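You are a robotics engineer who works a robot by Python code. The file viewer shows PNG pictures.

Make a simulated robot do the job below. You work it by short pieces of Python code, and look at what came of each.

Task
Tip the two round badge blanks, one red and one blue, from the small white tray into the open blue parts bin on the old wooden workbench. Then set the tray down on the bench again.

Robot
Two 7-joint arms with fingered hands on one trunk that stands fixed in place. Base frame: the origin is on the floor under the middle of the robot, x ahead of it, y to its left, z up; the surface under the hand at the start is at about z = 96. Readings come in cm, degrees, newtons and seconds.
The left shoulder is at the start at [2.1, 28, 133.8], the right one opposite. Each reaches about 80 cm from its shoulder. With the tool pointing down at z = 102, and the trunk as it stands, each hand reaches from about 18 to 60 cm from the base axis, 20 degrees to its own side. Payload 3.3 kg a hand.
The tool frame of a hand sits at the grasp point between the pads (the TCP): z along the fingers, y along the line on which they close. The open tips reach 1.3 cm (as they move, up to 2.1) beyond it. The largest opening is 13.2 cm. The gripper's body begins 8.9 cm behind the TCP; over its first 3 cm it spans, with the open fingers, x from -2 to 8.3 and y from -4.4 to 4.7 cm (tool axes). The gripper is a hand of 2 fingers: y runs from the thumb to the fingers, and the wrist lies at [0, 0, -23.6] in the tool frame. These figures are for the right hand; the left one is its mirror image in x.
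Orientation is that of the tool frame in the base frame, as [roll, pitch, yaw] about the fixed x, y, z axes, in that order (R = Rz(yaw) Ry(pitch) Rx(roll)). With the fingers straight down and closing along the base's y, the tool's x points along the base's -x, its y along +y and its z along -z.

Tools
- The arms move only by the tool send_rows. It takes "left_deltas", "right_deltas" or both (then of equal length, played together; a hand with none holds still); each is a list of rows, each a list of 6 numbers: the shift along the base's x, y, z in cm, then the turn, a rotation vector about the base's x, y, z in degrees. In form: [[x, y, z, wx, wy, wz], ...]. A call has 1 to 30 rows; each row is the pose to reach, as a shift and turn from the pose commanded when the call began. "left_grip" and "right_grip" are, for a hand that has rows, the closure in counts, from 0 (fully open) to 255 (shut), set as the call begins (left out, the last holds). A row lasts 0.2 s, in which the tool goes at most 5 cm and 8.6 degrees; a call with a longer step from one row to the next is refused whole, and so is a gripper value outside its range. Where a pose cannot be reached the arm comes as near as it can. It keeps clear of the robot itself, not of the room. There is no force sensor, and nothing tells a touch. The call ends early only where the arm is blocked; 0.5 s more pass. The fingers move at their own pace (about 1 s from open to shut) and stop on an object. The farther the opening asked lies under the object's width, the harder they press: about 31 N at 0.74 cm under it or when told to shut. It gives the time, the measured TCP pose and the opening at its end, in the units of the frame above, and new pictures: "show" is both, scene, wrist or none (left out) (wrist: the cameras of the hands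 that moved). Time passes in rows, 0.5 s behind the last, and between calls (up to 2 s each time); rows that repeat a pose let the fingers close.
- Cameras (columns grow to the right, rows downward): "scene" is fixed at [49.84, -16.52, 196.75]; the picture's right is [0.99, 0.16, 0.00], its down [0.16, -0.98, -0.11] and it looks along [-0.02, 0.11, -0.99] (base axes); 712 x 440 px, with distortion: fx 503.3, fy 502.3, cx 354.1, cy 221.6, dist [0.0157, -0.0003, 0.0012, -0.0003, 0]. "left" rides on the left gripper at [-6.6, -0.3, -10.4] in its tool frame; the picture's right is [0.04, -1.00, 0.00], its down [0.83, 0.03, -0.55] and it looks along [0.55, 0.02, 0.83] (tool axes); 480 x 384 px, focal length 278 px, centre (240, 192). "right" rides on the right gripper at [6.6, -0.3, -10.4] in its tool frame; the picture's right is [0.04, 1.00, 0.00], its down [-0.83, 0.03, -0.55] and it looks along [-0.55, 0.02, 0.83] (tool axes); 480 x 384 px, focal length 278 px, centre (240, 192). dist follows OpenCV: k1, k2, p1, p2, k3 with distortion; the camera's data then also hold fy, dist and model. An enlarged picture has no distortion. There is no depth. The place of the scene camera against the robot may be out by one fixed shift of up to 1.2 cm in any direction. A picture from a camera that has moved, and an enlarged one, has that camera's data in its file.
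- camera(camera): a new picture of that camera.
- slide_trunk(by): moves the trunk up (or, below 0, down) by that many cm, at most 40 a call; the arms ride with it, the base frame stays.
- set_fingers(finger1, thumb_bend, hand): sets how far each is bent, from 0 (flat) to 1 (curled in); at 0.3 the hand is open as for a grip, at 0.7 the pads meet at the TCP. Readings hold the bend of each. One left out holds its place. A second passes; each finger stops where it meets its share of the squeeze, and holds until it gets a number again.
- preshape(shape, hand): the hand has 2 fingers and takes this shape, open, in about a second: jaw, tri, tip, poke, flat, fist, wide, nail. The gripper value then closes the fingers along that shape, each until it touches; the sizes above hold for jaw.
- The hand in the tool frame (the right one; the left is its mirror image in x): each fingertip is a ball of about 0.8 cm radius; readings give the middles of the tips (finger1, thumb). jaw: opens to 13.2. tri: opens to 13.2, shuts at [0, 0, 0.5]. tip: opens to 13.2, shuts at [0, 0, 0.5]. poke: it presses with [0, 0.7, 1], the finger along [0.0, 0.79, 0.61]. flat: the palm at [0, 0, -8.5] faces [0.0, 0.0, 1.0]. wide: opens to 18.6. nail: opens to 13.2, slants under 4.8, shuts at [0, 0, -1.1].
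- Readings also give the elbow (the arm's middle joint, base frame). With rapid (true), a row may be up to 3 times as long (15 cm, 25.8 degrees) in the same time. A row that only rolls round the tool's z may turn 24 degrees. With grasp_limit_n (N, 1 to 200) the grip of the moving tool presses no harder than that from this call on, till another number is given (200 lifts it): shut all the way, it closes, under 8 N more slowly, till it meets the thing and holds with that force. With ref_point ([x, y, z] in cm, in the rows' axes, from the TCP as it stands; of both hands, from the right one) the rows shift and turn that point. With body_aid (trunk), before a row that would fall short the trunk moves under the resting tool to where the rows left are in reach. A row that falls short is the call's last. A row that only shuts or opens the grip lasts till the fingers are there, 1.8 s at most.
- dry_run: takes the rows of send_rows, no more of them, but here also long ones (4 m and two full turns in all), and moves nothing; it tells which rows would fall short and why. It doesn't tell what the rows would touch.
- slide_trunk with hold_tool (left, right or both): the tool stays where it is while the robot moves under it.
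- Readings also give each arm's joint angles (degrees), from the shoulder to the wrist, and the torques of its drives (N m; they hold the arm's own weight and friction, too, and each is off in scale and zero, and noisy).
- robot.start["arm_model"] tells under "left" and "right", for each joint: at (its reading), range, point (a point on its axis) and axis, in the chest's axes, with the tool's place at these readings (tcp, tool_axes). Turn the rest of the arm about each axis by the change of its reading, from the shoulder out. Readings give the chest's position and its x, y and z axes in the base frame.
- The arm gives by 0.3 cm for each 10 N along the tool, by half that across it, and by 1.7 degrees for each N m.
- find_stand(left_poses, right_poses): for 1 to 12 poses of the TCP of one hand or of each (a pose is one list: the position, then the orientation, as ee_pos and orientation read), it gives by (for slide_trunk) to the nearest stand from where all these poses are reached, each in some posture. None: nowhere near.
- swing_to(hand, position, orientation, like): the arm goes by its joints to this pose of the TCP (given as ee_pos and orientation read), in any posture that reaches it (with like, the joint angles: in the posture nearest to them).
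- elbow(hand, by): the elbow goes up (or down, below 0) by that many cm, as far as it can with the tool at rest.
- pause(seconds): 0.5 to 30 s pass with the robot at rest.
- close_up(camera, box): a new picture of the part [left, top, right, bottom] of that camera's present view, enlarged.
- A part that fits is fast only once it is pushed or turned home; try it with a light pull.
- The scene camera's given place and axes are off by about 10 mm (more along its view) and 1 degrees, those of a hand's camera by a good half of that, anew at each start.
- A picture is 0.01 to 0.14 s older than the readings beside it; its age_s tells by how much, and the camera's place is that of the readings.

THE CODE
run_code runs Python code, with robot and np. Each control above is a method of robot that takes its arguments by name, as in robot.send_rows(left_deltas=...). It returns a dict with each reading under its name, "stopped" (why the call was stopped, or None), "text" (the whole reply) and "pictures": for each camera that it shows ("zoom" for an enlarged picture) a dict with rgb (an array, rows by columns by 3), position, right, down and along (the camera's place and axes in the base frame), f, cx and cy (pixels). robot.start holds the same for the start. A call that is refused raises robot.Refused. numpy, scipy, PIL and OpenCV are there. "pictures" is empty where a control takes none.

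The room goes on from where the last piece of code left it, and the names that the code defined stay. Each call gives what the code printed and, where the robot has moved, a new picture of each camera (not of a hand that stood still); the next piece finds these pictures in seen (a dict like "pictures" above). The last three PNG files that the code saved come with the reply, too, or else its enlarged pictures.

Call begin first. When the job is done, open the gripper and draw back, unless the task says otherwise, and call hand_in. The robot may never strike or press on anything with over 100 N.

Request:
begin()

```text
The code runs in /workdir/runs/start0.
t: 0.0
left_ee_pos: [34.6, 2.61, 135.84]
left_orientation: [-180.0, -0.1, -180.0]
left_finger_gap: 13.2
left_shape: jaw
left_bend: [0.3, 0.3]
left_fingertips: [[-0.03, 7.37, 0.5], [-0.06, -7.47, 0.43]]
left_joint angles: [158.6, -18.4, -134.0, 64.7, -54.1, 85.6, -95.3]
left_joint torques: [8.67, 7.03, -0.34, -3.96, -0.03, -0.16, -0.04]
left_elbow: [13.66, 16.92, 158.32]
right_ee_pos: [39.64, -25.86, 132.26]
right_orientation: [179.9, 0.0, -180.0]
right_finger_gap: 13.21
right_shape: jaw
right_bend: [0.3, 0.3]
right_fingertips: [[-0.02, 7.42, 0.52], [0.06, -7.42, 0.52]]
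right_joint angles: [150.4, 11.5, -137.5, 76.8, -83.8, 62.2, 42.3]
right_joint torques: [7.91, -0.26, 2.07, -2.39, -0.04, -0.02, 0.04]
right_elbow: [18.17, -31.67, 157.76]
trunk travel left (down, up): [-61.9, 14.2]
chest position: [0.52, -0.15, 133.8]
chest axes: [[1.0, 0.0004, -0.0067], [-0.0004, 1.0, 0.0011], [0.0067, -0.0011, 1.0]]
at 0 s; pictures: scene, right, left
```

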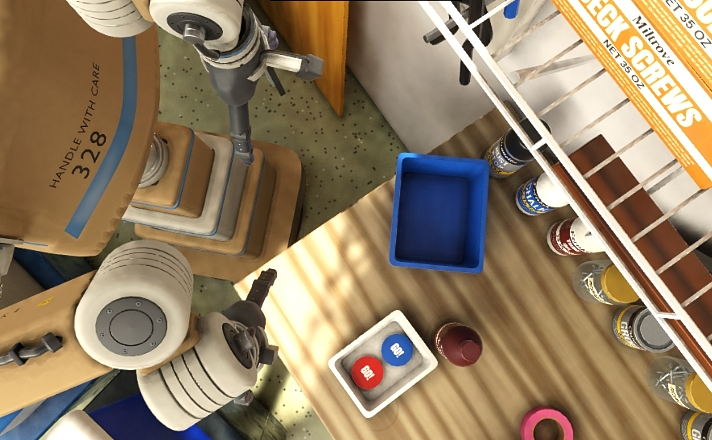

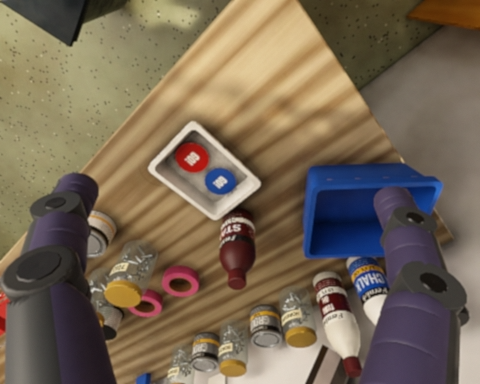

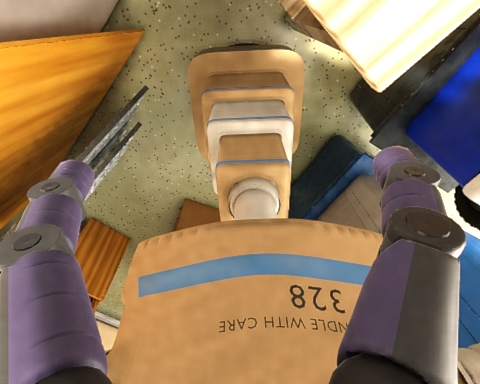

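```python
import numpy as np, cv2, json
from PIL import Image
s=robot.start
for k,v in s.items():
    if k not in('pictures','text'): print(k,v)
for c,p in s['pictures'].items():
    print(c,{k:v for k,v in p.items() if k!='rgb'})
r=robot.close_up(camera='scene',box=[310,290,500,430]); Image.fromarray(r['pictures']['zoom']['rgb']).save('a.png')
print({k:v for k,v in r['pictures']['zoom'].items() if k!='rgb'}, r['pictures']['zoom']['rgb'].shape)
r=robot.close_up(camera='scene',box=[360,130,560,290]); Image.fromarray(r['pictures']['zoom']['rgb']).save('b.png')
r=robot.close_up(camera='right',box=[130,110,290,300]); Image.fromarray(r['pictures']['zoom']['rgb']).save('c.png')
```

```text
stopped None
t 0.0
left_ee_pos [34.6, 2.61, 135.84]
left_orientation [-180.0, -0.1, -180.0]
left_finger_gap 13.2
left_shape jaw
left_bend [0.3, 0.3]
left_fingertips [[-0.03, 7.37, 0.5], [-0.06, -7.47, 0.43]]
left_joint angles [158.6, -18.4, -134.0, 64.7, -54.1, 85.6, -95.3]
left_joint torques [8.67, 7.03, -0.34, -3.96, -0.03, -0.16, -0.04]
left_elbow [13.66, 16.92, 158.32]
right_ee_pos [39.64, -25.86, 132.26]
right_orientation [179.9, 0.0, -180.0]
right_finger_gap 13.21
right_shape jaw
right_bend [0.3, 0.3]
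right_fingertips [[-0.02, 7.42, 0.52], [0.06, -7.42, 0.52]]
right_joint angles [150.4, 11.5, -137.5, 76.8, -83.8, 62.2, 42.3]
right_joint torques [7.91, -0.26, 2.07, -2.39, -0.04, -0.02, 0.04]
right_elbow [18.17, -31.67, 157.76]
trunk travel left (down, up) [-61.9, 14.2]
chest position [0.52, -0.15, 133.8]
chest axes [[1.0, 0.0004, -0.0067], [-0.0004, 1.0, 0.0011], [0.0067, -0.0011, 1.0]]
arm_model {'left': {'at': [158.58, -18.37, -133.97, 64.67, -54.05, 85.56, -95.25], 'range': [[-66.0, 170.0], [-23.0, 147.0], [-147.0, 147.0], [2.0, 144.0], [-84.0, 84.0], [-115.0, 115.0], [-172.0, 172.0]], 'point': [[1.58, 21.56, 0.07], [1.58, 28.17, 0.06], [4.58, 25.43, 7.79], [13.19, 17.09, 24.53], [26.4, 2.22, 26.58], [33.44, 2.87, 26.09], [33.48, 2.86, 20.59]], 'axis': [[0.0, -1.0, 0.0011], [-0.9321, 0.0004, 0.3622], [-0.3437, 0.3141, -0.885], [0.7501, 0.6588, -0.0575], [-0.069, -0.0086, -0.9976], [-0.0921, 0.9957, -0.0022], [-0.0082, 0.0014, 1.0]], 'slides': [False, False, False, False, False, False, False], 'tcp': [33.63, 2.83, 2.45], 'tool_axes': [[-1.0, -0.0006, -0.0082], [-0.0005, 1.0, -0.0014], [0.0082, -0.0014, -1.0]]}, 'right': {'at': [150.44, 11.51, -137.5, 76.82, -83.83, 62.16, 42.31], 'range': [[-66.0, 170.0], [-23.0, 147.0], [-147.0, 147.0], [2.0, 144.0], [-84.0, 84.0], [-115.0, 115.0], [-172.0, 172.0]], 'point': [[1.58, -21.27, 0.12], [1.58, -27.87, 0.13], [5.78, -29.61, 7.59], [17.58, -31.78, 24.3], [34.28, -20.89, 25.95], [38.52, -25.53, 22.69], [38.57, -25.53, 17.19]], 'axis': [[0.0, -1.0, 0.0011], [0.8714, -0.0006, -0.4906], [0.4807, -0.1985, 0.8541], [-0.5165, 0.723, 0.4588], [0.3065, -0.3442, 0.8875], [0.7394, 0.6733, 0.0058], [0.009, -0.0013, -1.0]], 'slides': [False, False, False, False, False, False, False], 'tcp': [38.74, -25.56, -0.95], 'tool_axes': [[-1.0, -0.0001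, -0.009], [-0.0001, 1.0, -0.0013], [0.009, -0.0013, -1.0]]}}
scene {'position': array([ 49.84, -16.52, 196.75]), 'right': array([0.9867, 0.1623, 0.    ]), 'down': array([ 0.1614, -0.981 , -0.1076]), 'along': array([-0.0175,  0.1062, -0.9942]), 'f': 503.3, 'cx': 354.1, 'cy': 221.6, 'fy': 502.3, 'dist': array([ 0.0157, -0.0003,  0.0012, -0.0003,  0.    ]), 'model': 'radial', 'age_s': 0.116}
right {'position': array([ 32.95, -26.07, 142.6 ]), 'right': array([-0.0404,  0.9991,  0.0025]), 'down': array([0.8329, 0.0322, 0.5525]), 'along': array([ 0.552 ,  0.0244, -0.8335]), 'f': 277.9, 'cx': 240.0, 'cy': 192.0, 'age_s': 0.021}
left {'position': array([ 41.23,   2.1 , 145.88]), 'right': array([-0.0403, -0.9992, -0.0016]), 'down': array([-0.8319,  0.0326,  0.5541]), 'along': array([-0.5535,  0.0237, -0.8324]), 'f': 277.9, 'cx': 240.0, 'cy': 192.0, 'age_s': 0.038}
{'position': array([ 49.84, -16.52, 196.75]), 'right': array([0.9867, 0.1623, 0.    ]), 'down': array([ 0.1614, -0.981 , -0.1076]), 'along': array([-0.0175,  0.1062, -0.9942]), 'f': 1596.2, 'cx': 194.8, 'cy': -216.8, 'age_s': 0.116} (443, 712, 3)
at 0 s; pictures: a.png, b.png, c.png
```

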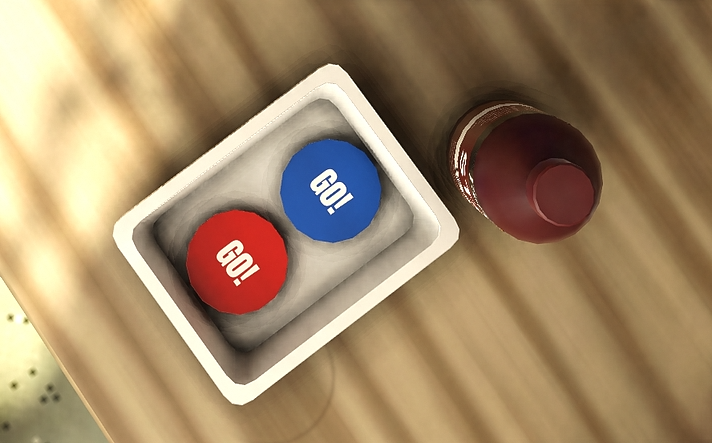

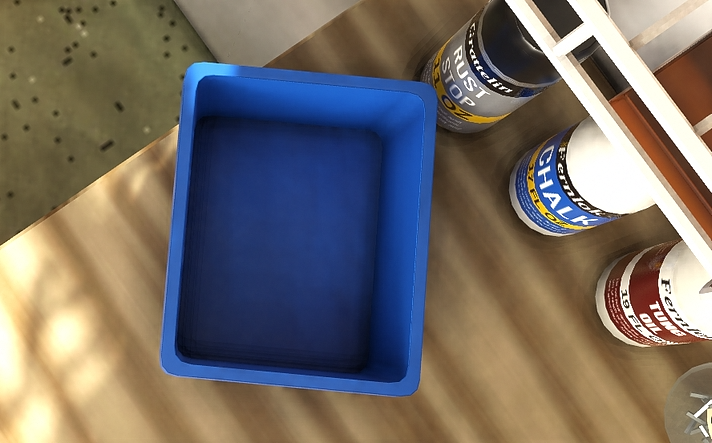

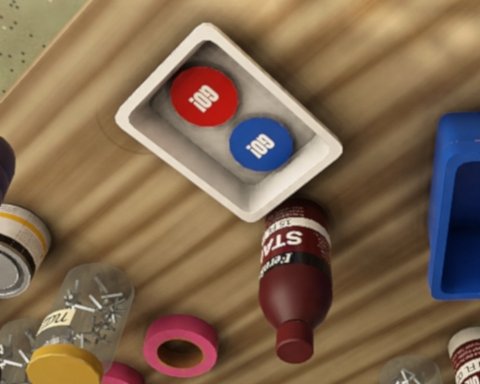

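```python
def ray(p,u,v):
    x=(u-p['cx'])/p['f']; y=(v-p['cy'])/p.get('fy',p['f'])
    if 'dist' in p:
        K=np.array([[p['f'],0,p['cx']],[0,p['fy'],p['cy']],[0,0,1]])
        x,y=cv2.undistortPoints(np.array([[[u,v]]],float),K,np.array(p['dist']))[0,0]
    d=np.array(p['right'])*x+np.array(p['down'])*y+np.array(p['along'])
    return np.array(p['position']),d/np.linalg.norm(d)
def tri(*obs):
    A=np.zeros((3,3));b=np.zeros(3);rs=[ray(*o) for o in obs]
    for o,d in rs:
        M=np.eye(3)-np.outer(d,d);A+=M;b+=M@o
    X=np.linalg.solve(A,b)
    return X.round(2),[round(float(np.linalg.norm(np.cross(X-o,d))),2) for o,d in rs]
def onz(p,u,v,z):
    o,d=ray(p,u,v);return (o+d*(z-o[2])/d[2]).round(2)
def proj(p,X):
    d=np.array(X)-p['position'];z=d@p['along']
    return np.array([p['cx']+p['f']*(d@p['right'])/z,p['cy']+p.get('fy',p['f'])*(d@p['down'])/z])
def zoom(cam,box,name=None):
    z=robot.close_up(camera=cam,box=box)['pictures']['zoom']
    if name: Image.fromarray(z['rgb']).save(name)
    return z
za=zoom('scene',[310,290,500,430]);zb=zoom('scene',[360,130,560,290]);zc=zoom('right',[130,110,290,300])
S0=s['pictures']['scene'];R0=s['pictures']['right']
for a,c in [((335,64),(344,150)),((461,233),(251,223)),((240,406),(114,120)),((112,233),(205,21)),((237,262),(204,97)),((331,190),(261,144)),((562,193),(294,350))]:
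    print(tri((za,*a),(zc,*c)))
print('bin')
for b,c in [((160,375),(308,167)),((418,396),(303,257)),((186,62),(443,178))]:
    print(tri((zb,*b),(R0,*c)))
print('bench corner',tri((S0,233,286),(R0,270,-20)), onz(S0,233,286,96))
zd=zoom('right',[280,130,480,290],'d.png')
ze=zoom('scene',[400,0,712,200],'e.png')
zf=zoom('scene',[480,200,712,440],'f.png')
```

```text
(array([ 59.04, -21.27, 100.59]), [0.2, 0.2])
(array([ 67.94, -29.69, 100.22]), [0.32, 0.32])
(array([ 56.72, -41.34, 100.57]), [0.42, 0.42])
(array([ 47.66, -32.93, 100.97]), [0.29, 0.29])
(array([ 55.28, -33.77,  98.63]), [0.31, 0.31])
(array([ 60.21, -28.8 ,  98.11]), [0.27, 0.27])
(array([ 70.35, -25.2 , 113.11]), [0.19, 0.19])
bin
(array([ 56.  , -13.24,  99.3 ]), [0.25, 0.25])
(array([ 72.75, -12.18, 104.65]), [0.05, 0.05])
(array([ 54.32,   7.55, 104.27]), [0.08, 0.08])
bench corner (array([ 29.88, -22.37, 107.89]), [0.96, 0.96]) [ 26.46 -22.34  96.  ]
at 0 s; pictures: d.png, e.png, f.png
```

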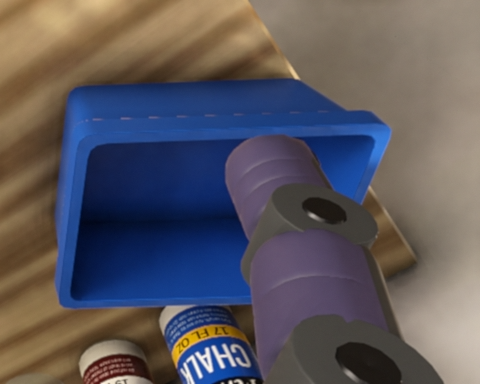

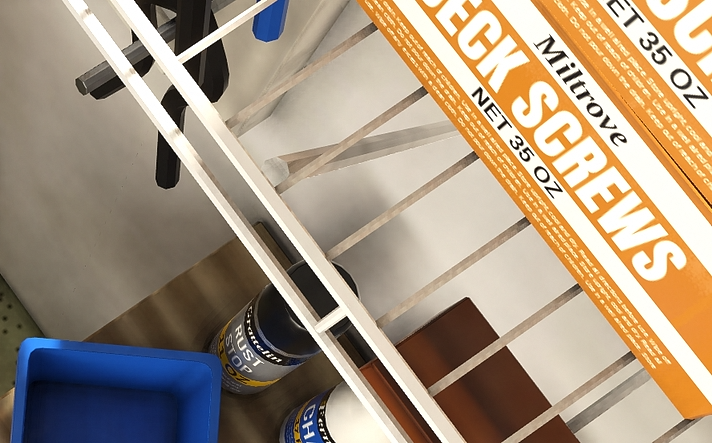

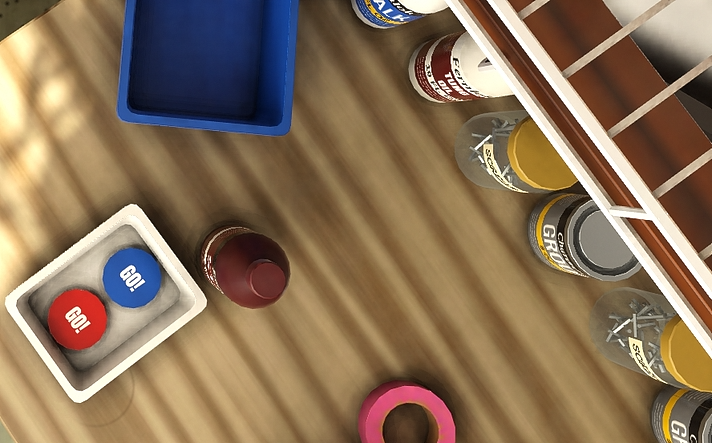

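```python
from scipy.spatial.transform import Rotation as Rot
from scipy.optimize import least_squares
AM=s['arm_model']
last=dict(s)
def fk(q,hand='right',chest=None,cax=None,pts=False):
    m=AM[hand];R=np.eye(3);t=np.zeros(3);P=[]
    for i in range(7):
        ax=np.array(m['axis'][i]);ax=ax/np.linalg.norm(ax);p=np.array(m['point'][i])
        P.append(R@p+t)
        Ri=Rot.from_rotvec(ax*np.radians(q[i]-m['at'][i])).as_matrix()
        t=t+R@(p-Ri@p);R=R@Ri
    C=np.array(last['chest position'] if chest is None else chest);A=np.array(last['chest axes'] if cax is None else cax).T
    pos=C+A@(R@np.array(m['tcp'])+t);Rt=A@R@np.array(m['tool_axes']).T
    if pts: return pos,Rt,[C+A@p for p in P]
    return pos,Rt
def ik(pos,R,q0,hand='right',chest=None,w=0.002,marg=2):
    rg=np.array(AM[hand]['range']);lo=rg[:,0]+marg;hi=rg[:,1]-marg
    q0=np.clip(q0,lo+.01,hi-.01)
    def f(q):
        p,Rt=fk(q,hand,chest)
        return np.r_[p-pos,np.degrees(Rot.from_matrix(Rt@R.T).as_rotvec())*.3,w*(q-q0)]
    r=least_squares(f,q0,bounds=(lo,hi),max_nfev=60)
    return r.x,np.linalg.norm(r.fun[:6])
def ori(R): return Rot.from_matrix(R).as_euler('xyz',degrees=True).round(2).tolist()
def cur(hand='right'):
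    return np.array(last[hand+'_ee_pos']),Rot.from_euler('xyz',last[hand+'_orientation'],degrees=True).as_matrix()
def upd(r,hand='right',pr=True):
    last.update({k:v for k,v in r.items() if k not in('pictures','text')})
    if pr: print('stopped',r['stopped'],'t',r['t'],*[(k,last[hand+'_'+k]) for k in('ee_pos','orientation','finger_gap','joint angles','elbow')],last['chest position'])
    return r
def rows_to(pos,R,hand='right',step=2.5,astep=5,hold=0,start=None):
    p0,R0_=cur(hand) if start is None else start
    dp=np.array(pos)-p0;rv=np.degrees(Rot.from_matrix(R@R0_.T).as_rotvec())
    n=max(1,int(np.ceil(max(np.linalg.norm(dp)/step,np.linalg.norm(rv)/astep))))
    rows=[np.r_[dp*k/n,rv*k/n].round(3).tolist() for k in range(1,n+1)]
    return rows+[rows[-1]]*hold
p,R,P=fk(AM['right']['at'],pts=True);print(p,ori(R));print(np.round(P,1))
print([round(np.linalg.norm(P[i+1]-P[i]),1) for i in range(6)])
p0,Rc=cur()
Rv=Rot.from_euler('y',-35,degrees=True).as_matrix()@Rc
print(Rv[:,2])
print(robot.dry_run(right_deltas=rows_to([42,-28,124],Rv))['text'])
```

```text
[ 39.263859 -25.693459 132.562326] [-179.99, 0.13, -179.97]
[[  2.1 -21.4 133.9]
 [  2.1 -28.  133.9]
 [  6.4 -29.8 141.3]
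 [ 18.3 -31.9 157.9]
 [ 35.  -21.1 159.5]
 [ 39.2 -25.7 156.2]
 [ 39.2 -25.7 150.7]]
[np.float64(6.6), np.float64(8.7), np.float64(20.6), np.float64(20.0), np.float64(7.1), np.float64(5.5)]
[ 0.57357556  0.00174533 -0.8191508 ]
every row is in reach
right fingertips at the last pose, as now bent (base frame): [[42.1, -20.5, 123.7], [42.1, -35.3, 123.7]]
at 0 s; pictures: scene
```

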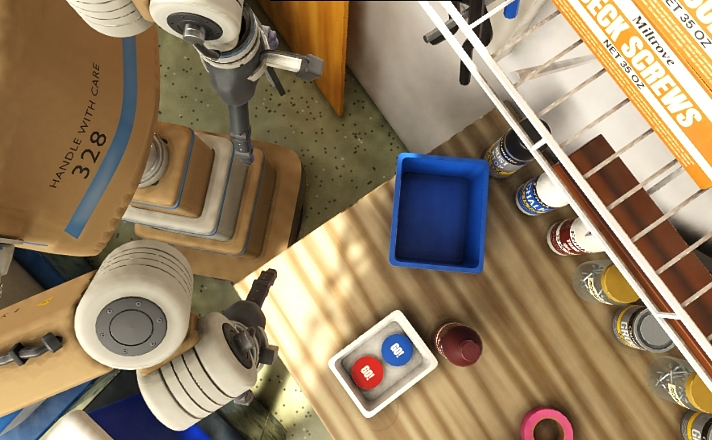

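```python
def go(pos,R,hand='right',step=2.5,astep=5,hold=0,**kw):
    rows=rows_to(pos,R,hand,step,astep,hold)
    assert len(rows)<=30,len(rows)
    return upd(robot.send_rows(**{hand+'_deltas':rows},**kw),hand)
r=go([42,-28,124],Rv)
```

```text
stopped None t 2.6 ('ee_pos', [41.91, -27.86, 124.18]) ('orientation', [180.0, 34.8, 179.8]) ('finger_gap', 13.21) ('joint angles', [148.8, 41.3, -121.8, 131.7, -67.0, 3.1, 86.3]) ('elbow', [15.79, -45.31, 153.1]) [0.47, -0.13, 133.72]
at 3 s; pictures: scene, right
```

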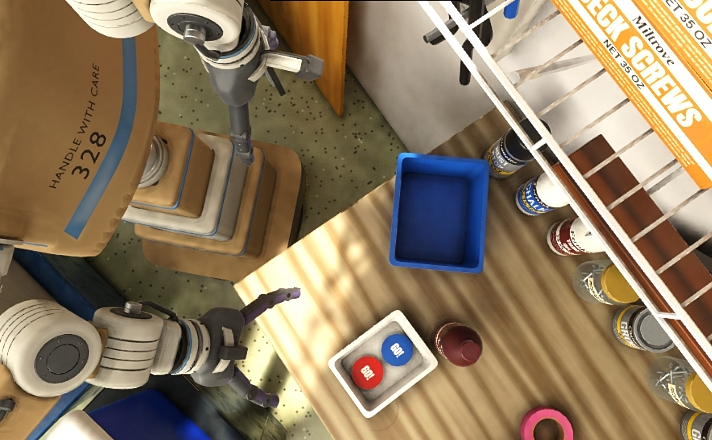

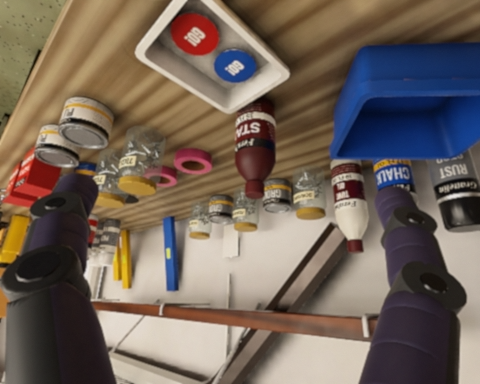

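```python
R1=seen['right'];print({k:v for k,v in R1.items() if k!='rgb'})
zh=zoom('scene',[150,265,330,425],'a.png')
zt=zoom('right',[120,0,310,150],'b.png')
zb1=zoom('right',[310,20,480,180],'c.png')
print(fk(last['right_joint angles'])[0])
```

```text
{'position': array([ 30.31, -28.04, 128.79]), 'right': array([-0.0293,  0.9993, -0.0243]), 'down': array([0.3696, 0.0334, 0.9285]), 'along': array([ 0.9288,  0.0182, -0.3703]), 'f': 277.9, 'cx': 240.0, 'cy': 192.0, 'age_s': 0.039}
[ 41.48175846 -27.58352802 124.40483459]
at 3 s; pictures: a.png, b.png, c.png
```

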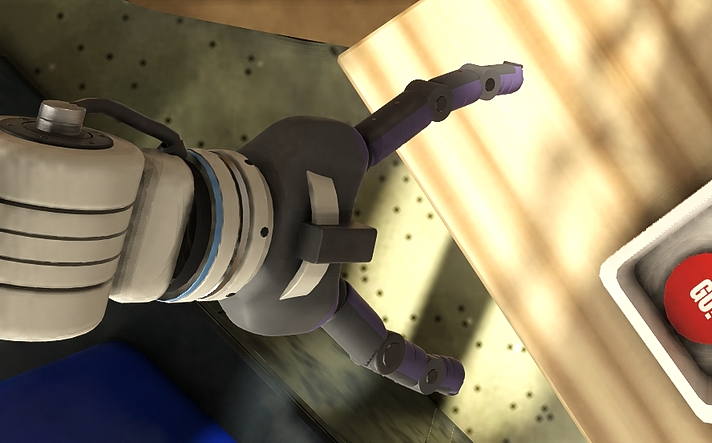

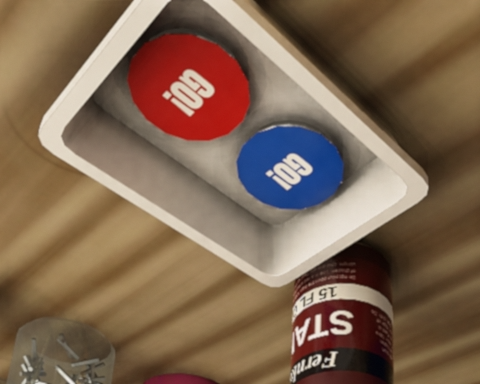

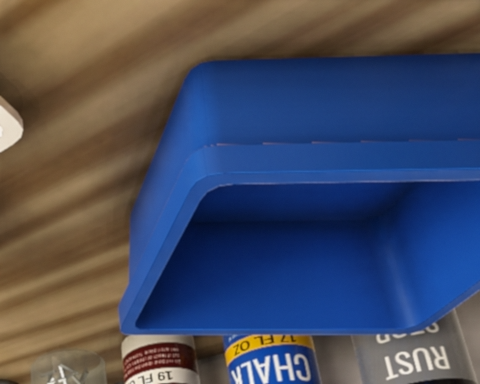

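```python
for a,c,t in [((335,64),(344,150),(429,190)),((461,233),(251,223),(278,288)),((240,406),(114,120),(38,137)),((237,262),(204,97),(189,86)),((331,190),(261,144),(290,167))]:
    print(tri((za,*a),(zc,*c),(zt,*t)),tri((za,*a),(zt,*t)),tri((zc,*c),(zt,*t)))
print('bottle',tri((za,562,193),(R1,254,196)))
print('bin')
print(tri((zb,160,377),(zb1,200,172)),tri((zb,160,377),(zd,75,138)))
print(tri((zb,418,396),(zb1,119,335)),tri((zb,418,396),(zd,57,308)))
print(tri((zb,186,62),(zd,393,126)))
print('bin foot',tri((zb1,195,63),(zd,70,88)))
for z in (104,106):print([onz(zb,*u,z).tolist() for u in[(158,378),(419,398),(438,84),(185,61)]])
def plane(p,a,b):
    o,d1=ray(p,*a);_,d2=ray(p,*b);n=np.cross(d1,d2);return o,n/np.linalg.norm(n)
o,n=plane(R1,(100,305),(350,327))
for u in [(575,185),(640,280),(700,365)]:
    o2,d=ray(S0,*u);print('rod',(o2+d*((o-o2)@n)/(d@n)).round(1))
for z in(130,135,140,145):print(z,onz(S0,420,0,z),onz(S0,545,165,z),onz(S0,712,385,z))
```

```text
(array([ 59.1 , -21.24, 100.26]), [0.24, 0.2, 0.11]) (array([ 59.09, -21.34, 100.19]), [0.16, 0.16]) (array([ 59.57, -21.01,  99.63]), [0.04, 0.04])
(array([ 67.94, -29.55, 100.16]), [0.46, 0.18, 0.29]) (array([ 67.95, -29.64, 100.16]), [0.38, 0.38]) (array([ 68.  , -29.33, 100.05]), [0.06, 0.06])
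(array([ 56.82, -41.37, 100.14]), [0.52, 0.36, 0.2]) (array([ 56.76, -41.55, 100.07]), [0.35, 0.35]) (array([ 57.38, -41.39,  99.41]), [0.09, 0.09])
(array([ 55.38, -33.8 ,  98.02]), [0.39, 0.3, 0.19]) (array([ 55.33, -33.95,  97.91]), [0.26, 0.26]) (array([ 56.15, -33.81,  96.85]), [0.06, 0.06])
(array([ 60.26, -28.77,  97.83]), [0.33, 0.23, 0.14]) (array([ 60.25, -28.88,  97.78]), [0.23, 0.23]) (array([ 60.65, -28.62,  97.29]), [0.05, 0.05])
bottle (array([ 70.27, -25.22, 113.47]), [0.13, 0.13])
bin
(array([ 55.66, -13.65, 105.65]), [0.15, 0.15]) (array([ 55.74, -13.88, 106.2 ]), [0.09, 0.09])
(array([ 72.5 , -12.07, 105.43]), [0.21, 0.21]) (array([ 72.62, -12.17, 105.13]), [0.08, 0.08])
(array([ 54.38,   7.15, 105.42]), [0.23, 0.23])
bin foot (array([ 57.19, -11.9 ,  96.56]), [0.1, 0.1])
[[55.72, -13.82, 104.0], [73.02, -12.31, 104.0], [71.42, 8.95, 104.0], [54.2, 7.74, 104.0]]
[[55.59, -13.88, 106.0], [72.52, -12.41, 106.0], [70.95, 8.4, 106.0], [54.1, 7.21, 106.0]]
rod [ 76.1  -0.3 132.3]
rod [ 85.7 -11.1 132.1]
rod [ 94.1 -20.3 131.9]
130 [ 52.69  22.93 130.  ] [ 72.81   2.39 130.  ] [ 97.17 -22.67 130.  ]
135 [ 52.47  19.97 135.  ] [ 71.09   0.97 135.  ] [ 93.63 -22.21 135.  ]
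140 [ 52.26  17.02 140.  ] [ 69.37  -0.45 140.  ] [ 90.08 -21.75 140.  ]
145 [ 52.05  14.06 145.  ] [ 67.64  -1.86 145.  ] [ 86.54 -21.29 145.  ]
at 3 s; pictures: none, as the robot has not moved
```

```python
Z=np.array([0,0,1.])
def rot(ax,deg): ax=np.array(ax,float);return Rot.from_rotvec(ax/np.linalg.norm(ax)*np.radians(deg)).as_matrix()
def trayR(az,roll=0,pitch=0): # columns a,b,n ; roll>0: right side down ; pitch>0: far end down
    return rot(Z,az)@rot([0,1,0],pitch)@rot([1,0,0],roll)
def toolInTray(p,top=True):
    c,s_=np.cos(np.radians(p)),np.sin(np.radians(p))
    z=np.array([c,0,-s_]);x=np.array([s_,0,c])*(1 if top else -1)
    return np.c_[x,np.cross(z,x),z]
rng=np.random.default_rng(0)
rg=np.array(AM['right']['range'])
def multi(pos,R,chest,n=14):
    out=[]
    for i in range(n):
        q,e=ik(pos,R,rng.uniform(rg[:,0],rg[:,1]),chest=chest,w=0.0005)
        if e<0.15: out.append(q)
    return out
import time;t0=time.time()
for cz in(133.8,120):
  ch=[0.5,-0.15,cz]
  for top in(True,False):
    R=trayR(47)@toolInTray(45,top)
    o=multi(np.array([57.5,-32,99.2]),R,ch)
    print(cz,top,len(o))
    for q in o[:6]: print('   ',q.round(0),fk(q,chest=ch,pts=True)[2][3].round(0))
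print(time.time()-t0)
```

```text
133.8 True 4
    [  90.   15.  145.   47.   67.   -5. -117.] [ 30. -37. 132.]
    [ 63.  -3.  58.  49.  63. -84. -57.] [ 29. -29. 122.]
    [ 78.   4.  96.  38.  76. -49. -88.] [ 30. -33. 127.]
    [ 56.  39. -41.  49. -63.   1. 123.] [ 23. -45. 122.]
133.8 False 10
    [ 49.  22.  21.  38. -76. -47. -90.] [ 24. -40. 118.]
    [ 65.  -2.  62.  46.  67. -81. 117.] [ 29. -29. 123.]
    [ 52.  34. -20.  44. -71. -13. -69.] [ 23. -43. 121.]
    [  94.   41. -145.   65.    8.   25.    7.] [ 25. -46. 133.]
    [ 49.  18.  33.  39. -76. -58. -97.] [ 24. -38. 118.]
    [ 85.  10. 125.  41.  74. -22.  76.] [ 30. -35. 130.]
120 True 5
    [ 68.  41. -32.  58. -82.  -8. 136.] [ 24. -46. 114.]
    [ 80.  50. -65.  66. -65.  11. 149.] [ 23. -49. 118.]
    [ -61.  136.   31.   78.   -4.   30. -170.] [ 22. -47. 128.]
    [ 92.  53. -91.  72. -50.  20. 160.] [ 22. -49. 121.]
    [ 73.  46. -47.  62. -74.   2. 142.] [ 23. -47. 115.]
120 False 10
    [  58.   -2.   31.   74.   40. -113.  166.] [ 28. -29. 106.]
    [107.   7. 126.  58.  82.  -8.  70.] [ 30. -34. 127.]
    [ 117.   46. -144.   78.   -9.   29.    7.] [ 22. -48. 128.]
    [-57. 145.   9.  77.  20.  28.  26.] [ 24. -44. 131.]
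    [-57. 145.   9.  77.  20.  28.  26.] [ 24. -44. 131.]
    [ 101.   53. -108.   74.  -39.   24.  -13.] [ 22. -49. 123.]
5.3830976486206055
at 3 s; pictures: none, as the robot has not moved
```

```python
def toolR(az,pitch,roll=0): return rot(Z,az)@toolInTray(pitch,True)@rot(Z,roll)
def interp(keys,step=3,astep=10):
    out=[keys[0]]
    for (p0,R0_),(p1,R1_) in zip(keys,keys[1:]):
        rv=Rot.from_matrix(R1_@R0_.T).as_rotvec();dp=np.array(p1)-np.array(p0)
        n=max(1,int(np.ceil(max(np.linalg.norm(dp)/step,np.degrees(np.linalg.norm(rv))/astep))))
        for k in range(1,n+1): out.append((np.array(p0)+dp*k/n,Rot.from_rotvec(rv*k/n).as_matrix()@R0_))
    return out
def track(path,q,ch):
    Q=[];E=[]
    for p,R in path:
        q,e=ik(p,R,q,chest=ch,w=0.004);Q.append(q);E.append(e)
    return np.array(Q),np.array(E)
for cz in(133.8,124):
  ch=[0.5,-0.15,cz]
  G=(np.array([57,-32.5,99.2]),toolR(47,45))
  sols=multi(*G,ch,24)
  seen_=[]
  for q in sols:
    key=(np.round(q[2]/60),np.sign(q[4]),np.sign(q[6]),q[0]>0)
    if key in seen_: continue
    seen_.append(key)
    sg=-np.sign(q[6])
    keys=[G,([54,-35,117],toolR(47,45)),([54,-12,117],toolR(30,45)),([60,-4,116],toolR(25,45)),([60,-4,116],toolR(25,45,sg*90)),([60,-4,116],toolR(25,40,sg*179)),([63,-3,114],toolR(25,12,sg*179))]
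    Q,E=track(interp(keys),q,ch)
    print(cz,sg,q.round(0),'maxerr',E.max().round(2),'end',Q[-1].round(0),'min',Q.min(0).round(0),'max',Q.max(0).round(0),'step',np.abs(np.diff(Q,axis=0)).max().round(0))
```

```text
133.8 -1.0 [ 49.  15.  41.  41. -76. -66.  79.] maxerr 3.52 end [ 46.  13. -54.  84.   4. -36. -47.] min [  38.  -21.  -54.   41.  -82. -113.  -47.] max [ 64.  15.  83. 107.  11. -36.  79.] step 38.0
133.8 -1.0 [ 74.  49. -94.  63. -32.  21. 154.] maxerr 3.86 end [ 70.  20. -93.  84.  11. -39. -12.] min [ 50. -11. -94.  63. -82. -82. -12.] max [ 98.  61.  -2.  98.  11.  22. 170.] step 29.0
133.8 -1.0 [ 54.  39. -35.  50. -65.  -2. 120.] maxerr 3.86 end [ 70.  20. -93.  84.  11. -39. -12.] min [ 50. -11. -93.  50. -82. -82. -12.] max [ 81.  53.  -2.  98.  11.   4. 170.] step 26.0
133.8 1.0 [ 51.  -8.  58.  66.   3. -95.  -3.] maxerr 12.46 end [ 48. -21. -11.  91.  82. -95. 170.] min [  38.  -21.  -24.   66.    0. -113.   -3.] max [ 58.  -7.  58. 107.  82. -85. 170.] step 13.0
133.8 -1.0 [ 50.  31.  -9.  43. -74. -21. 106.] maxerr 3.86 end [ 70.  20. -93.  84.  11. -39. -12.] min [ 50. -11. -93.  43. -82. -82. -12.] max [ 81.  53.  -2.  98.  11.   4. 170.] step 26.0
133.8 1.0 [  91.   15.  145.   48.   67.   -5. -119.] maxerr 6.5 end [ 98. -21. 145.  64.  51. -54.  85.] min [  91.  -21.  130.   33.   51.  -54. -123.] max [131.  15. 145. 102.  82.  21. 115.] step 25.0
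124 -1.0 [  63.   -7.   73.   70.  -51. -110.   44.] maxerr 6.53 end [ 43.  -1. -27.  92. -12. -51. -63.] min [  43.  -21.  -27.   70.  -51. -113.  -63.] max [ 67.  -1.  73. 107.   4. -51.  83.] step 34.0
124 1.0 [ -63.  145.    7.   76.   24.   25. -155.] maxerr 8.84 end [-64. 145.  55. 105.  -1. -24.  27.] min [ -64.  144.   -0.   76.  -56.  -24. -155.] max [-30. 145.  85. 105.  24.  43.  37.] step 23.0
124 1.0 [ 101.    7.  124.   57.   82.  -14. -111.] maxerr 9.91 end [100. -11. 127.   4.  53.  -3. 141.] min [ 100.  -21.   98.    4.   53.  -14. -115.] max [144.  14. 145.  98.  82.  19. 170.] step 47.0
124 -1.0 [ 60.  40. -23.  57. -81. -13. 129.] maxerr 6.75 end [ 51.   9. -41.  91. -13. -49. -44.] min [ 51. -21. -69.  57. -82. -99. -44.] max [103.  53.  18.  91. -13.  18. 170.] step 45.0
124 -1.0 [ 90.  54. -97.  73. -41.  21. 161.] maxerr 6.75 end [ 51.   9. -41.  91. -13. -49. -44.] min [ 51. -21. -97.  60. -82. -99. -44.] max [116.  57.  18.  91. -13.  29. 170.] step 45.0
124 -1.0 [ 70.  49. -56.  65. -65.   7. 143.] maxerr 6.75 end [ 51.   9. -41.  91. -13. -49. -44.] min [ 51. -21. -69.  60. -82. -99. -44.] max [103.  53.  18.  91. -13.  18. 170.] step 45.0
124 1.0 [  56.    1.   28.   67.   62. -111.  -34.] maxerr 10.11 end [ 58. -21.  -9.  90.  82. -99. 170.] min [  53.  -21.  -23.   67.   -0. -113.  -34.] max [ 70.   1.  48. 107.  82. -96. 170.] step 35.0
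at 3 s; pictures: none, as the robot has not moved
```

```python
M=AM['right'];AX=np.array(M['axis']);AX/=np.linalg.norm(AX,axis=1)[:,None];PT=np.array(M['point']);AT=np.array(M['at'])
KK=[np.array([[0,-a[2],a[1]],[a[2],0,-a[0]],[-a[1],a[0],0]]) for a in AX];K2=[k@k for k in KK]
TCP0=np.array(M['tcp']);RT0=Rot.from_matrix(np.array(M['tool_axes']).T).as_matrix();CA=np.array(s['chest axes']).T
def fkj(q,ch):
    R=CA.copy();t=np.array(ch,float);P=np.zeros((7,3));W=np.zeros((7,3));d=np.radians(q-AT)
    for i in range(7):
        P[i]=R@PT[i]+t;W[i]=R@AX[i]
        Ri=np.eye(3)+np.sin(d[i])*KK[i]+(1-np.cos(d[i]))*K2[i]
        t=t+R@(PT[i]-Ri@PT[i]);R=R@Ri
    p=R@TCP0+t
    J=np.r_[np.cross(W,p-P).T*np.pi/180,W.T*.3]
    return p,R@RT0,J,P
lo,hi=rg[:,0].astype(float),rg[:,1].astype(float)
def ik2(pos,R,q,ch,it=25,ns=1.0):
    q=q.copy()
    for k in range(it):
        p,Rt,J,P=fkj(q,ch)
        e=np.r_[pos-p,np.degrees(Rot.from_matrix(R@Rt.T).as_rotvec())*.3]
        m1=q-lo;m2=hi-q
        g=np.exp(-m1/12)-np.exp(-m2/12)
        w=np.ones(7)
        for _ in range(2):
            Jw=J*w;Jp=(Jw.T@np.linalg.inv(Jw@Jw.T+1e-3*np.eye(6)))*w[:,None]
            dq=Jp@e
            if k<it-4: dq+=(np.eye(7)-Jp@J)@(g*w)*6*ns
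            bad=((q+dq<lo)|(q+dq>hi))
            if not bad.any():break
            w[bad]=0.02
        dq*=min(1,10/max(1e-9,np.abs(dq).max()))
        q=np.clip(q+dq,lo,hi)
    p,Rt,J,P=fkj(q,ch)
    return q,np.linalg.norm(np.r_[pos-p,np.degrees(Rot.from_matrix(R@Rt.T).as_rotvec())*.3])
def track2(path,q,ch):
    Q=[];E=[]
    for p,R in path:
        q,e=ik2(np.array(p,float),R,q,ch,it=14);Q.append(q);E.append(e)
    return np.array(Q),np.array(E)
def margin(Q): return np.minimum(Q-lo,hi-Q).min(0)
t0=time.time()
for cz in(133.8,126,118):
  ch=[0.5,-0.15,cz]
  for r0,q0 in((180,[94,41,-135,65,0,25,7]),(0,[90,54,-97,73,-41,21,161])):
    q,e=ik2(np.array([57,-32.5,99.2]),toolR(47,45,r0),np.array(q0,float),ch,it=60)
    for sg in((1,-1) if r0 else (-1,)):
      keys=[([57,-32.5,99.2],toolR(47,45,r0)),([54,-34,116],toolR(35,45,r0)),([54,-12,116],toolR(25,45,r0)),([60,-4,116],toolR(25,45,r0)),([60,-4,116],toolR(25,45,r0+sg*90)),([60,-4,116],toolR(25,40,r0+sg*160)),([63,-3,114],toolR(25,12,r0+sg*160))]
      Q,E=track2(interp(keys),q,ch)
      print(cz,r0,sg,q.round(0),'err',E.max().round(2),E.argmax(),len(E),'end',Q[-1].round(0),'marg',margin(Q).round(0),'step',np.abs(np.diff(Q,axis=0)).max().round(0))
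print(time.time()-t0)
```

```text
133.8 180 1 [  83.   48. -115.   66.  -17.   24.  -14.] err 0.0 36 39 end [ 54.  18. -68.  84.   7. -37. 125.] marg [65. 31. 34. 38. 18. 62. 10.] step 27.0
133.8 180 -1 [  83.   48. -115.   66.  -17.   24.  -14.] err 0.0 38 39 end [  91.   14. -126.   84.   15.  -43. -142.] marg [60. 31. 21. 38. 30. 72. 30.] step 23.0
133.8 0 -1 [ 69.  48. -82.  61. -39.  18. 147.] err 3.72 13 39 end [ 72.  20. -96.  84.  11. -39.   9.] marg [86. 12. 51. 43.  1. 32.  0.] step 25.0
126 180 1 [  96.   52. -115.   74.  -27.   24.  -12.] err 0.0 36 39 end [ 58.  17. -57.  91.  -8. -46. 128.] marg [51. 26. 34. 40.  3. 57.  3.] step 28.0
126 180 -1 [  96.   52. -115.   74.  -27.   24.  -12.] err 0.0 38 39 end [ 103.   17. -122.   91.   -0.  -43. -132.] marg [49. 29. 25. 40. 28. 72. 40.] step 20.0
126 0 -1 [ 78.  52. -80.  69. -49.  16. 152.] err 6.44 14 39 end [ 51.  12. -46.  91.  -9. -47. -24.] marg [83.  4. 69. 44.  0. 23.  0.] step 24.0
118 180 1 [ 108.   53. -115.   77.  -36.   27.   -9.] err 0.66 35 39 end [ 65.  13. -46.  91. -27. -52. 137.] marg [39. 25. 33. 47.  1. 58.  1.] step 29.0
118 180 -1 [ 108.   53. -115.   77.  -36.   27.   -9.] err 0.0 18 39 end [ 114.   17. -117.   92.  -15.  -37. -121.] marg [39. 26. 28. 47. 23. 78. 51.] step 16.0
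118 0 -1 [ 90.  53. -80.  71. -58.  18. 156.] err 9.15 38 39 end [108. -13. -67.   8. -57.  -5.   8.] marg [46.  6. 39.  1.  0. 78.  0.] step 45.0
2.3393232822418213
at 3 s; pictures: none, as the robot has not moved
```

```python
upd(robot.preshape(shape='wide',hand='right'))
H=np.array([52,-37.8,114.]);RG=toolR(47,50,180)
print(robot.dry_run(right_deltas=rows_to(H,RG))['text'])
r=go(H,RG,hold=1)
print(last['right_fingertips'],last['right_bend'])
```

```text
stopped None t 3.5 ('ee_pos', [41.91, -27.87, 124.18]) ('orientation', [180.0, 34.7, 179.8]) ('finger_gap', 18.61) ('joint angles', [148.8, 41.3, -121.8, 131.7, -67.0, 3.1, 86.2]) ('elbow', [15.79, -45.31, 153.1]) [0.47, -0.14, 133.72]
every row is in reach
right fingertips at the last pose, as now bent (base frame): [[43.9, -31.4, 114.8], [58.7, -45.4, 115.1]]
stopped None t 6.1 ('ee_pos', [51.85, -37.82, 114.09]) ('orientation', [-179.6, 40.4, -132.4]) ('finger_gap', 18.61) ('joint angles', [116.8, 62.3, -122.4, 84.9, -42.1, 26.9, -13.2]) ('elbow', [16.92, -52.73, 139.32]) [0.43, -0.45, 133.72]
[[-0.03, 10.2, -1.32], [0.06, -10.17, -1.47]] [0.02, 0.0]
at 6 s; pictures: scene, right
```

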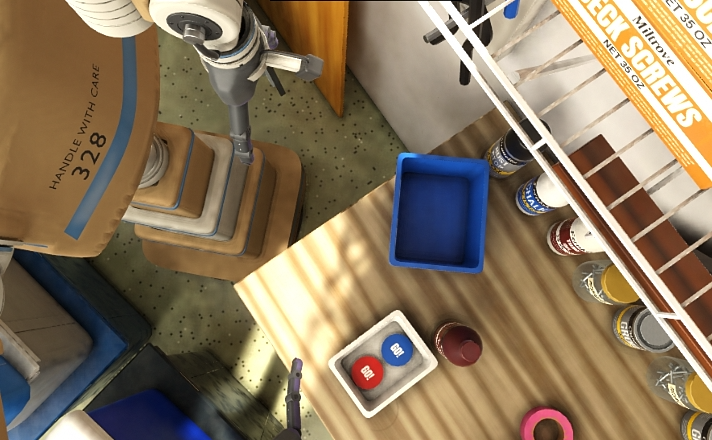

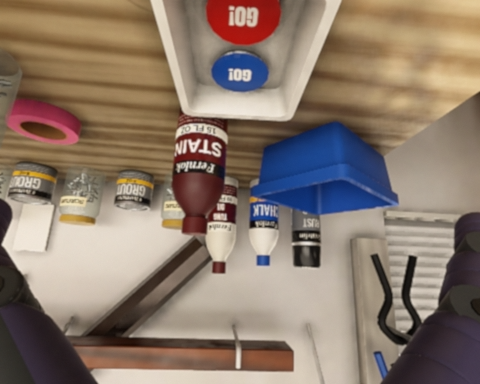

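```python
R2=seen['right'];z2=zoom('right',[140,0,350,168],'a.png');z2b=zoom('right',[235,100,415,244],'b.png')
r=go([51,-38.9,107],RG,hold=1,right_grip=50)
print(last['right_fingertips'],last['right_bend'])
z3=zoom('right',[100,20,380,244],'c.png')
```

```text
stopped None t 7.3 ('ee_pos', [51.14, -38.81, 106.76]) ('orientation', [179.7, 40.0, -133.2]) ('finger_gap', 14.46) ('joint angles', [105.5, 63.9, -122.6, 83.9, -33.3, 24.1, -16.1]) ('elbow', [17.14, -53.02, 136.11]) [0.47, -0.46, 133.71]
[[0.05, 7.92, 0.12], [-0.06, -8.13, -0.01]] [0.25, 0.17]
at 7 s; pictures: scene, right, a.png, b.png, c.png
```

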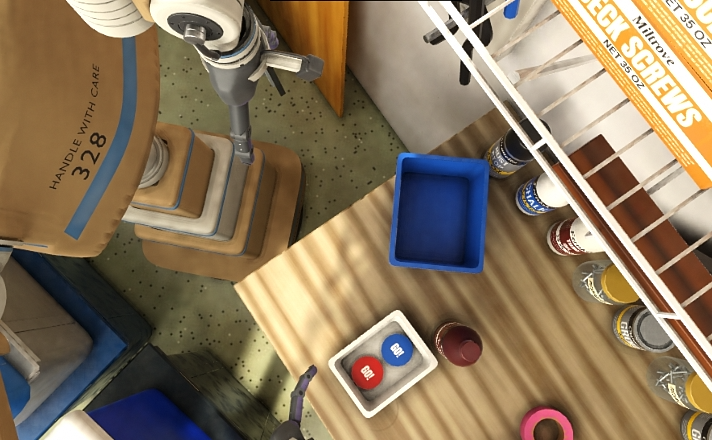

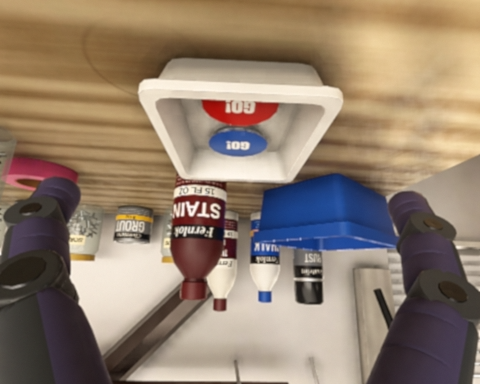

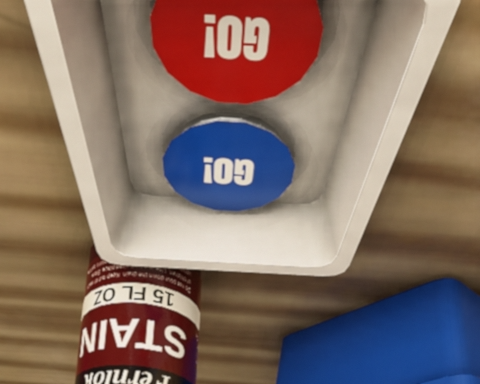

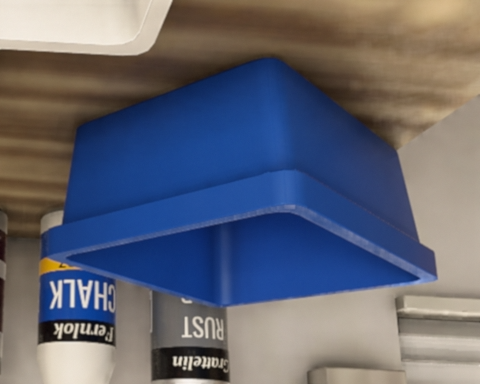

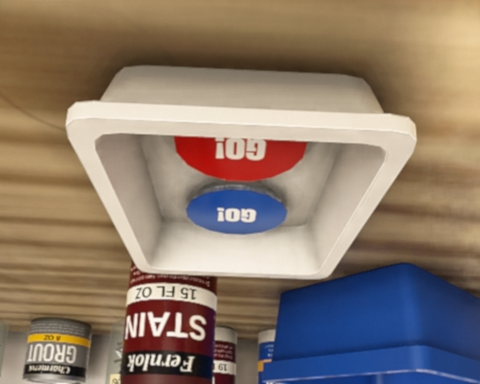

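```python
R3=seen['right']
def rect(x):
    cx,cy,z,az,L,W=x;Rr=rot(Z,az)
    return np.array([[cx,cy,z]+Rr@np.array([i*L/2,j*W/2,0]) for i,j in((1,1),(1,-1),(-1,-1),(-1,1))])
# edges: 0 far,1 right,2 near,3 left
obs=[(z3,0,(160,272)),(z3,0,(310,278)),(z3,1,(72,140)),(z3,1,(132,255)),(z3,2,(95,116)),(z3,2,(385,128)),(z3,3,(410,154)),(z3,3,(336,267)),
 (z2,0,(120,265)),(z2,0,(325,276)),(z2,1,(24,5)),(z2,1,(92,240)),(z2,3,(459,5)),(z2,3,(355,255)),
 (zc,0,(338,157)),(zc,0,(258,218)),(zc,1,(243,218)),(zc,1,(120,127)),(zc,2,(120,108)),(zc,2,(196,28)),(zc,3,(215,26)),(zc,3,(338,141))]
def res(x):
    C=rect(x);o=[]
    for p,e,u in obs:
        a=proj(p,C[e]);b=proj(p,C[(e+1)%4]);d=(b-a)/np.linalg.norm(b-a)
        w=np.array(u)-a;o.append((d[0]*w[1]-d[1]*w[0])/p['f']*278)
    return o
ft=least_squares(res,[58,-31,100,47,16.2,12.1]);print(ft.x.round(2),np.round(ft.fun,1))
def over(p,C,name,closed=True):
    im=np.ascontiguousarray(p['rgb'].copy());U=np.array([proj(p,c) for c in C])
    cv2.polylines(im,[np.round(U*16).astype(np.int32)],closed,(0,255,0),1,cv2.LINE_AA,4)
    if name:Image.fromarray(im).save(name)
    return im
C=rect(ft.x);over(z3,C,'a.png');over(za,C,'b.png');over(zt,C,'c.png')
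print('foot',[onz(z3,*u,96).tolist() for u in((120,66),(365,77))])
print('bin',tri((z2b,293,206),(zb1,200,172),(zd,75,138)),tri((z2b,46,256),(zb1,119,335),(zd,57,308)),tri((z2b,438,279),(zd,393,126)),'foot',tri((z2b,274,57),(zb1,195,63),(zd,70,88)))
```

```text
[ 58.18 -31.02  99.89  46.74  16.68  12.83] [ 1.3  0.6  0.7  1.1  0.2  0.3  1.4  0.3 -1.1 -1.6 -1.2 -0.8 -1.3 -0.9
  0.2  1.3  0.8  0.2 -0.5 -0.4 -0.1  1. ]
foot [[57.55, -39.09, 96.0], [50.27, -32.22, 96.0]]
bin (array([ 55.76, -13.7 , 105.88]), [0.12, 0.33, 0.26]) (array([ 71.81, -12.2 , 105.7 ]), [0.15, 0.11, 0.18]) (array([ 54.26,   6.71, 105.67]), [0.11, 0.11]) foot (array([ 56.8 , -12.12,  97.12]), [0.04, 0.11, 0.14])
at 7 s; pictures: a.png, b.png, c.png
```

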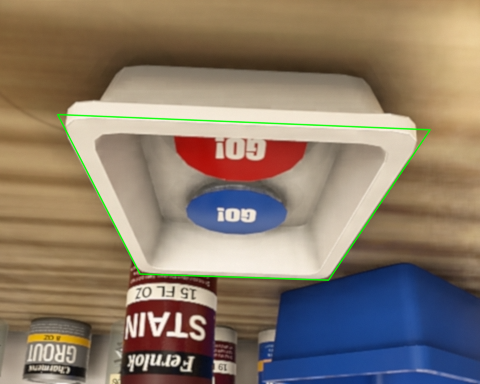

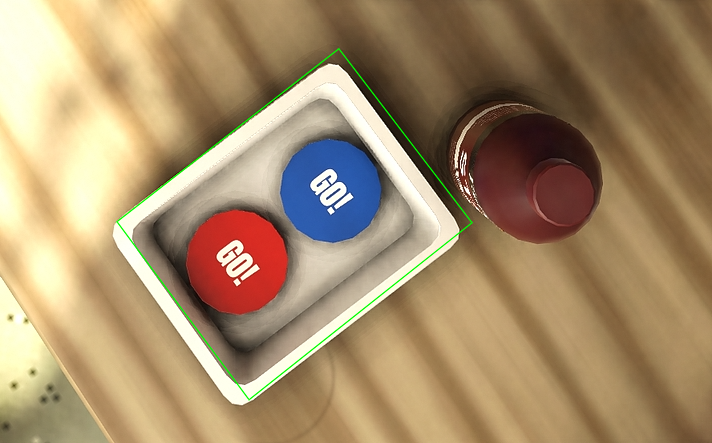

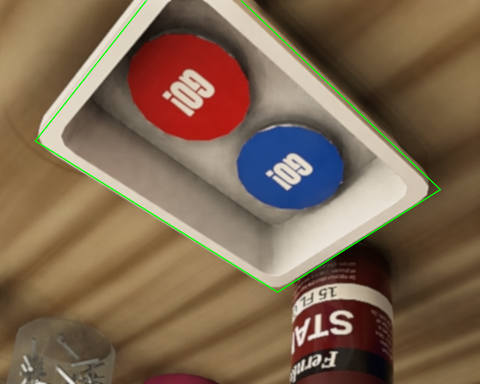

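```python
def toolpt(u,v,x):
    o=np.array([6.6,-.3,-10.4]);d=np.array([0.04,1,0])*(u-240)/278+np.array([-.83,.03,-.55])*(v-192)/278+np.array([-.55,.02,.83])
    return (o+d*(x-o[0])/d[0]).round(2)
print('jaw 13.2',[toolpt(*u).tolist() for u in[(57,203,1),(35,267,1.2),(413,218,1),(432,280,1.2),(77,190,0),(393,203,0)]])
print('wide 14.5',[toolpt(*u).tolist() for u in[(30,208,1),(19,269,1.2),(437,224,1),(449,285,1.2),(59,193,0),(408,207,0)]])
zoom('right',[0,160,160,384],'a.png');zoom('right',[340,170,480,384],'b.png');zoom('scene',[255,350,355,440],'c.png')
```

```text
jaw 13.2 [[1.0, -6.16, -2.97], [1.2, -5.07, -5.82], [1.0, 5.69, -3.17], [1.2, 4.65, -5.89], [0.0, -6.89, -0.7], [0.0, 6.43, -0.89]]
wide 14.5 [[1.0, -6.84, -3.28], [1.2, -5.4, -5.89], [1.0, 6.34, -3.44], [1.2, 4.99, -6.03], [0.0, -7.49, -0.96], [0.0, 6.94, -1.14]]
at 7 s; pictures: a.png, b.png, c.png
```

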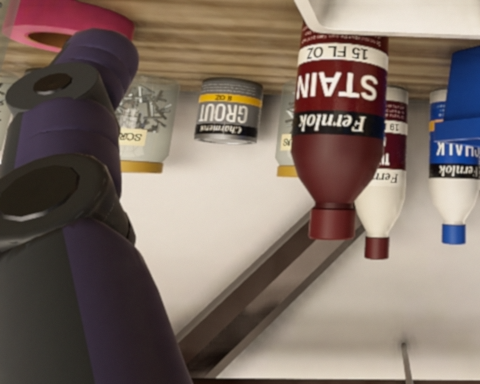

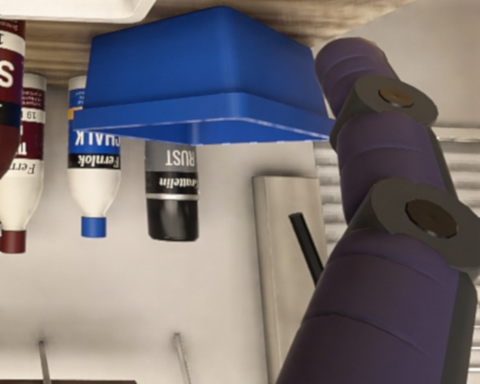

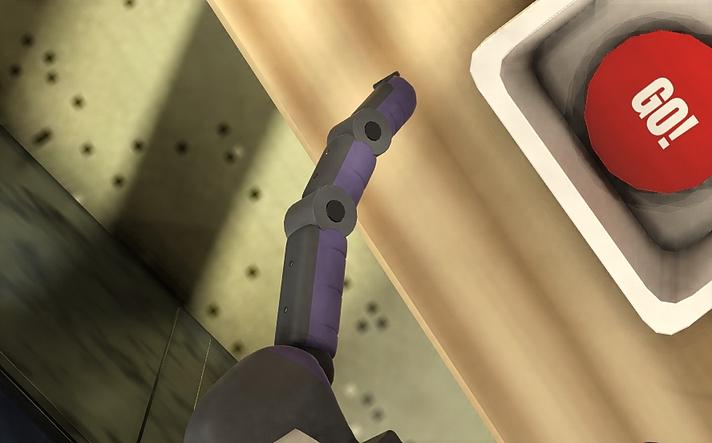

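```python
def toolplane(cam,name,ylim=(-11,11),zlim=(-12,4),x=0,sc=40):
    p,R=cur();ys=np.arange(ylim[0],ylim[1],1/sc);zs=np.arange(zlim[1],zlim[0],-1/sc)
    Y,Zz=np.meshgrid(ys,zs);X=p+x*R[:,0]+Y[...,None]*R[:,1]+Zz[...,None]*R[:,2]
    d=X-cam['position'];w=d@cam['along']
    U=cam['cx']+cam['f']*(d@cam['right'])/w;V=cam['cy']+cam.get('fy',cam['f'])*(d@cam['down'])/w
    im=cv2.remap(np.ascontiguousarray(cam['rgb']),U.astype(np.float32),V.astype(np.float32),cv2.INTER_LINEAR)
    for yy in range(ylim[0],ylim[1]+1): cv2.line(im,(int((yy-ylim[0])*sc),0),(int((yy-ylim[0])*sc),im.shape[0]),(255,255,0) if yy%5==0 else (90,90,90),1)
    for zz in range(zlim[0],zlim[1]+1): cv2.line(im,(0,int((zlim[1]-zz)*sc)),(im.shape[1],int((zlim[1]-zz)*sc)),(255,255,0) if zz%5==0 else (90,90,90),1)
    Image.fromarray(im).save(name)
zf_=zoom('scene',[255,350,355,440]);toolplane(zf_,'a.png',ylim=(0,12),sc=50)
```

```text
at 7 s; pictures: a.png
```

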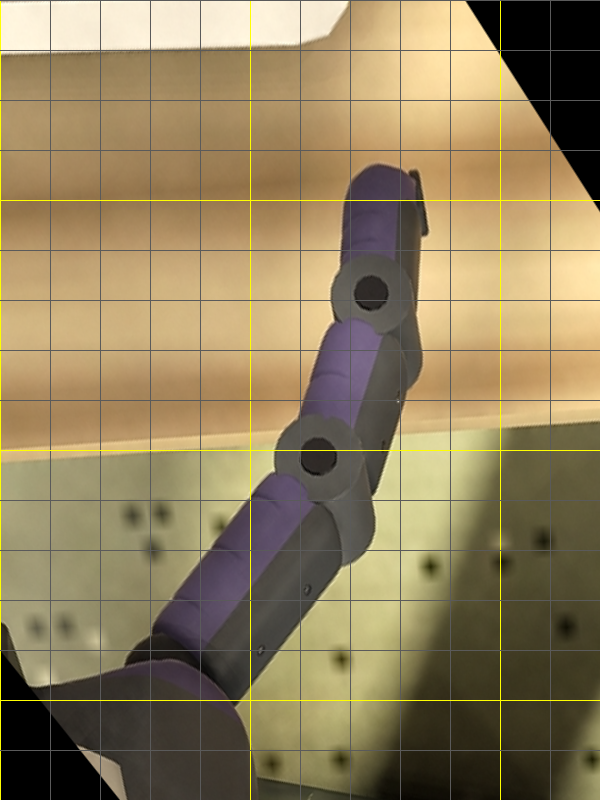

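```python
AZ=46.8;av=rot(Z,AZ)[:,0];bv=rot(Z,AZ)[:,1]
TC=np.array([58.1,-30.95,99.9])
RG=toolR(AZ,50,180);PG=TC-0.3*av+np.array([0,0,-0.8])
r=go(PG-3.2*RG[:,2],RG,step=1.5,hold=2,right_grip=32)
print(last['right_fingertips'],last['right_bend'])
z4=zoom('scene',[290,290,500,440],'a.png')
p,R=cur();print('tray centre in tool',R.T@(TC-p))
over(seen['right'] if False else robot.camera(camera='right')['pictures']['right'],rect(ft.x),'b.png');
```

```text
stopped None t 9.2 ('ee_pos', [56.44, -32.65, 101.66]) ('orientation', [179.7, 40.0, -133.2]) ('finger_gap', 16.4) ('joint angles', [92.5, 48.8, -118.7, 71.8, -24.8, 21.6, -11.0]) ('elbow', [23.0, -48.5, 133.51]) [0.64, -0.27, 133.75]
[[-0.02, 8.88, -0.62], [0.01, -8.95, -0.57]] [0.16, 0.05]
tray centre in tool [-0.68850505 -0.06141186  2.87495902]
at 9 s; pictures: scene, right, a.png, b.png
```

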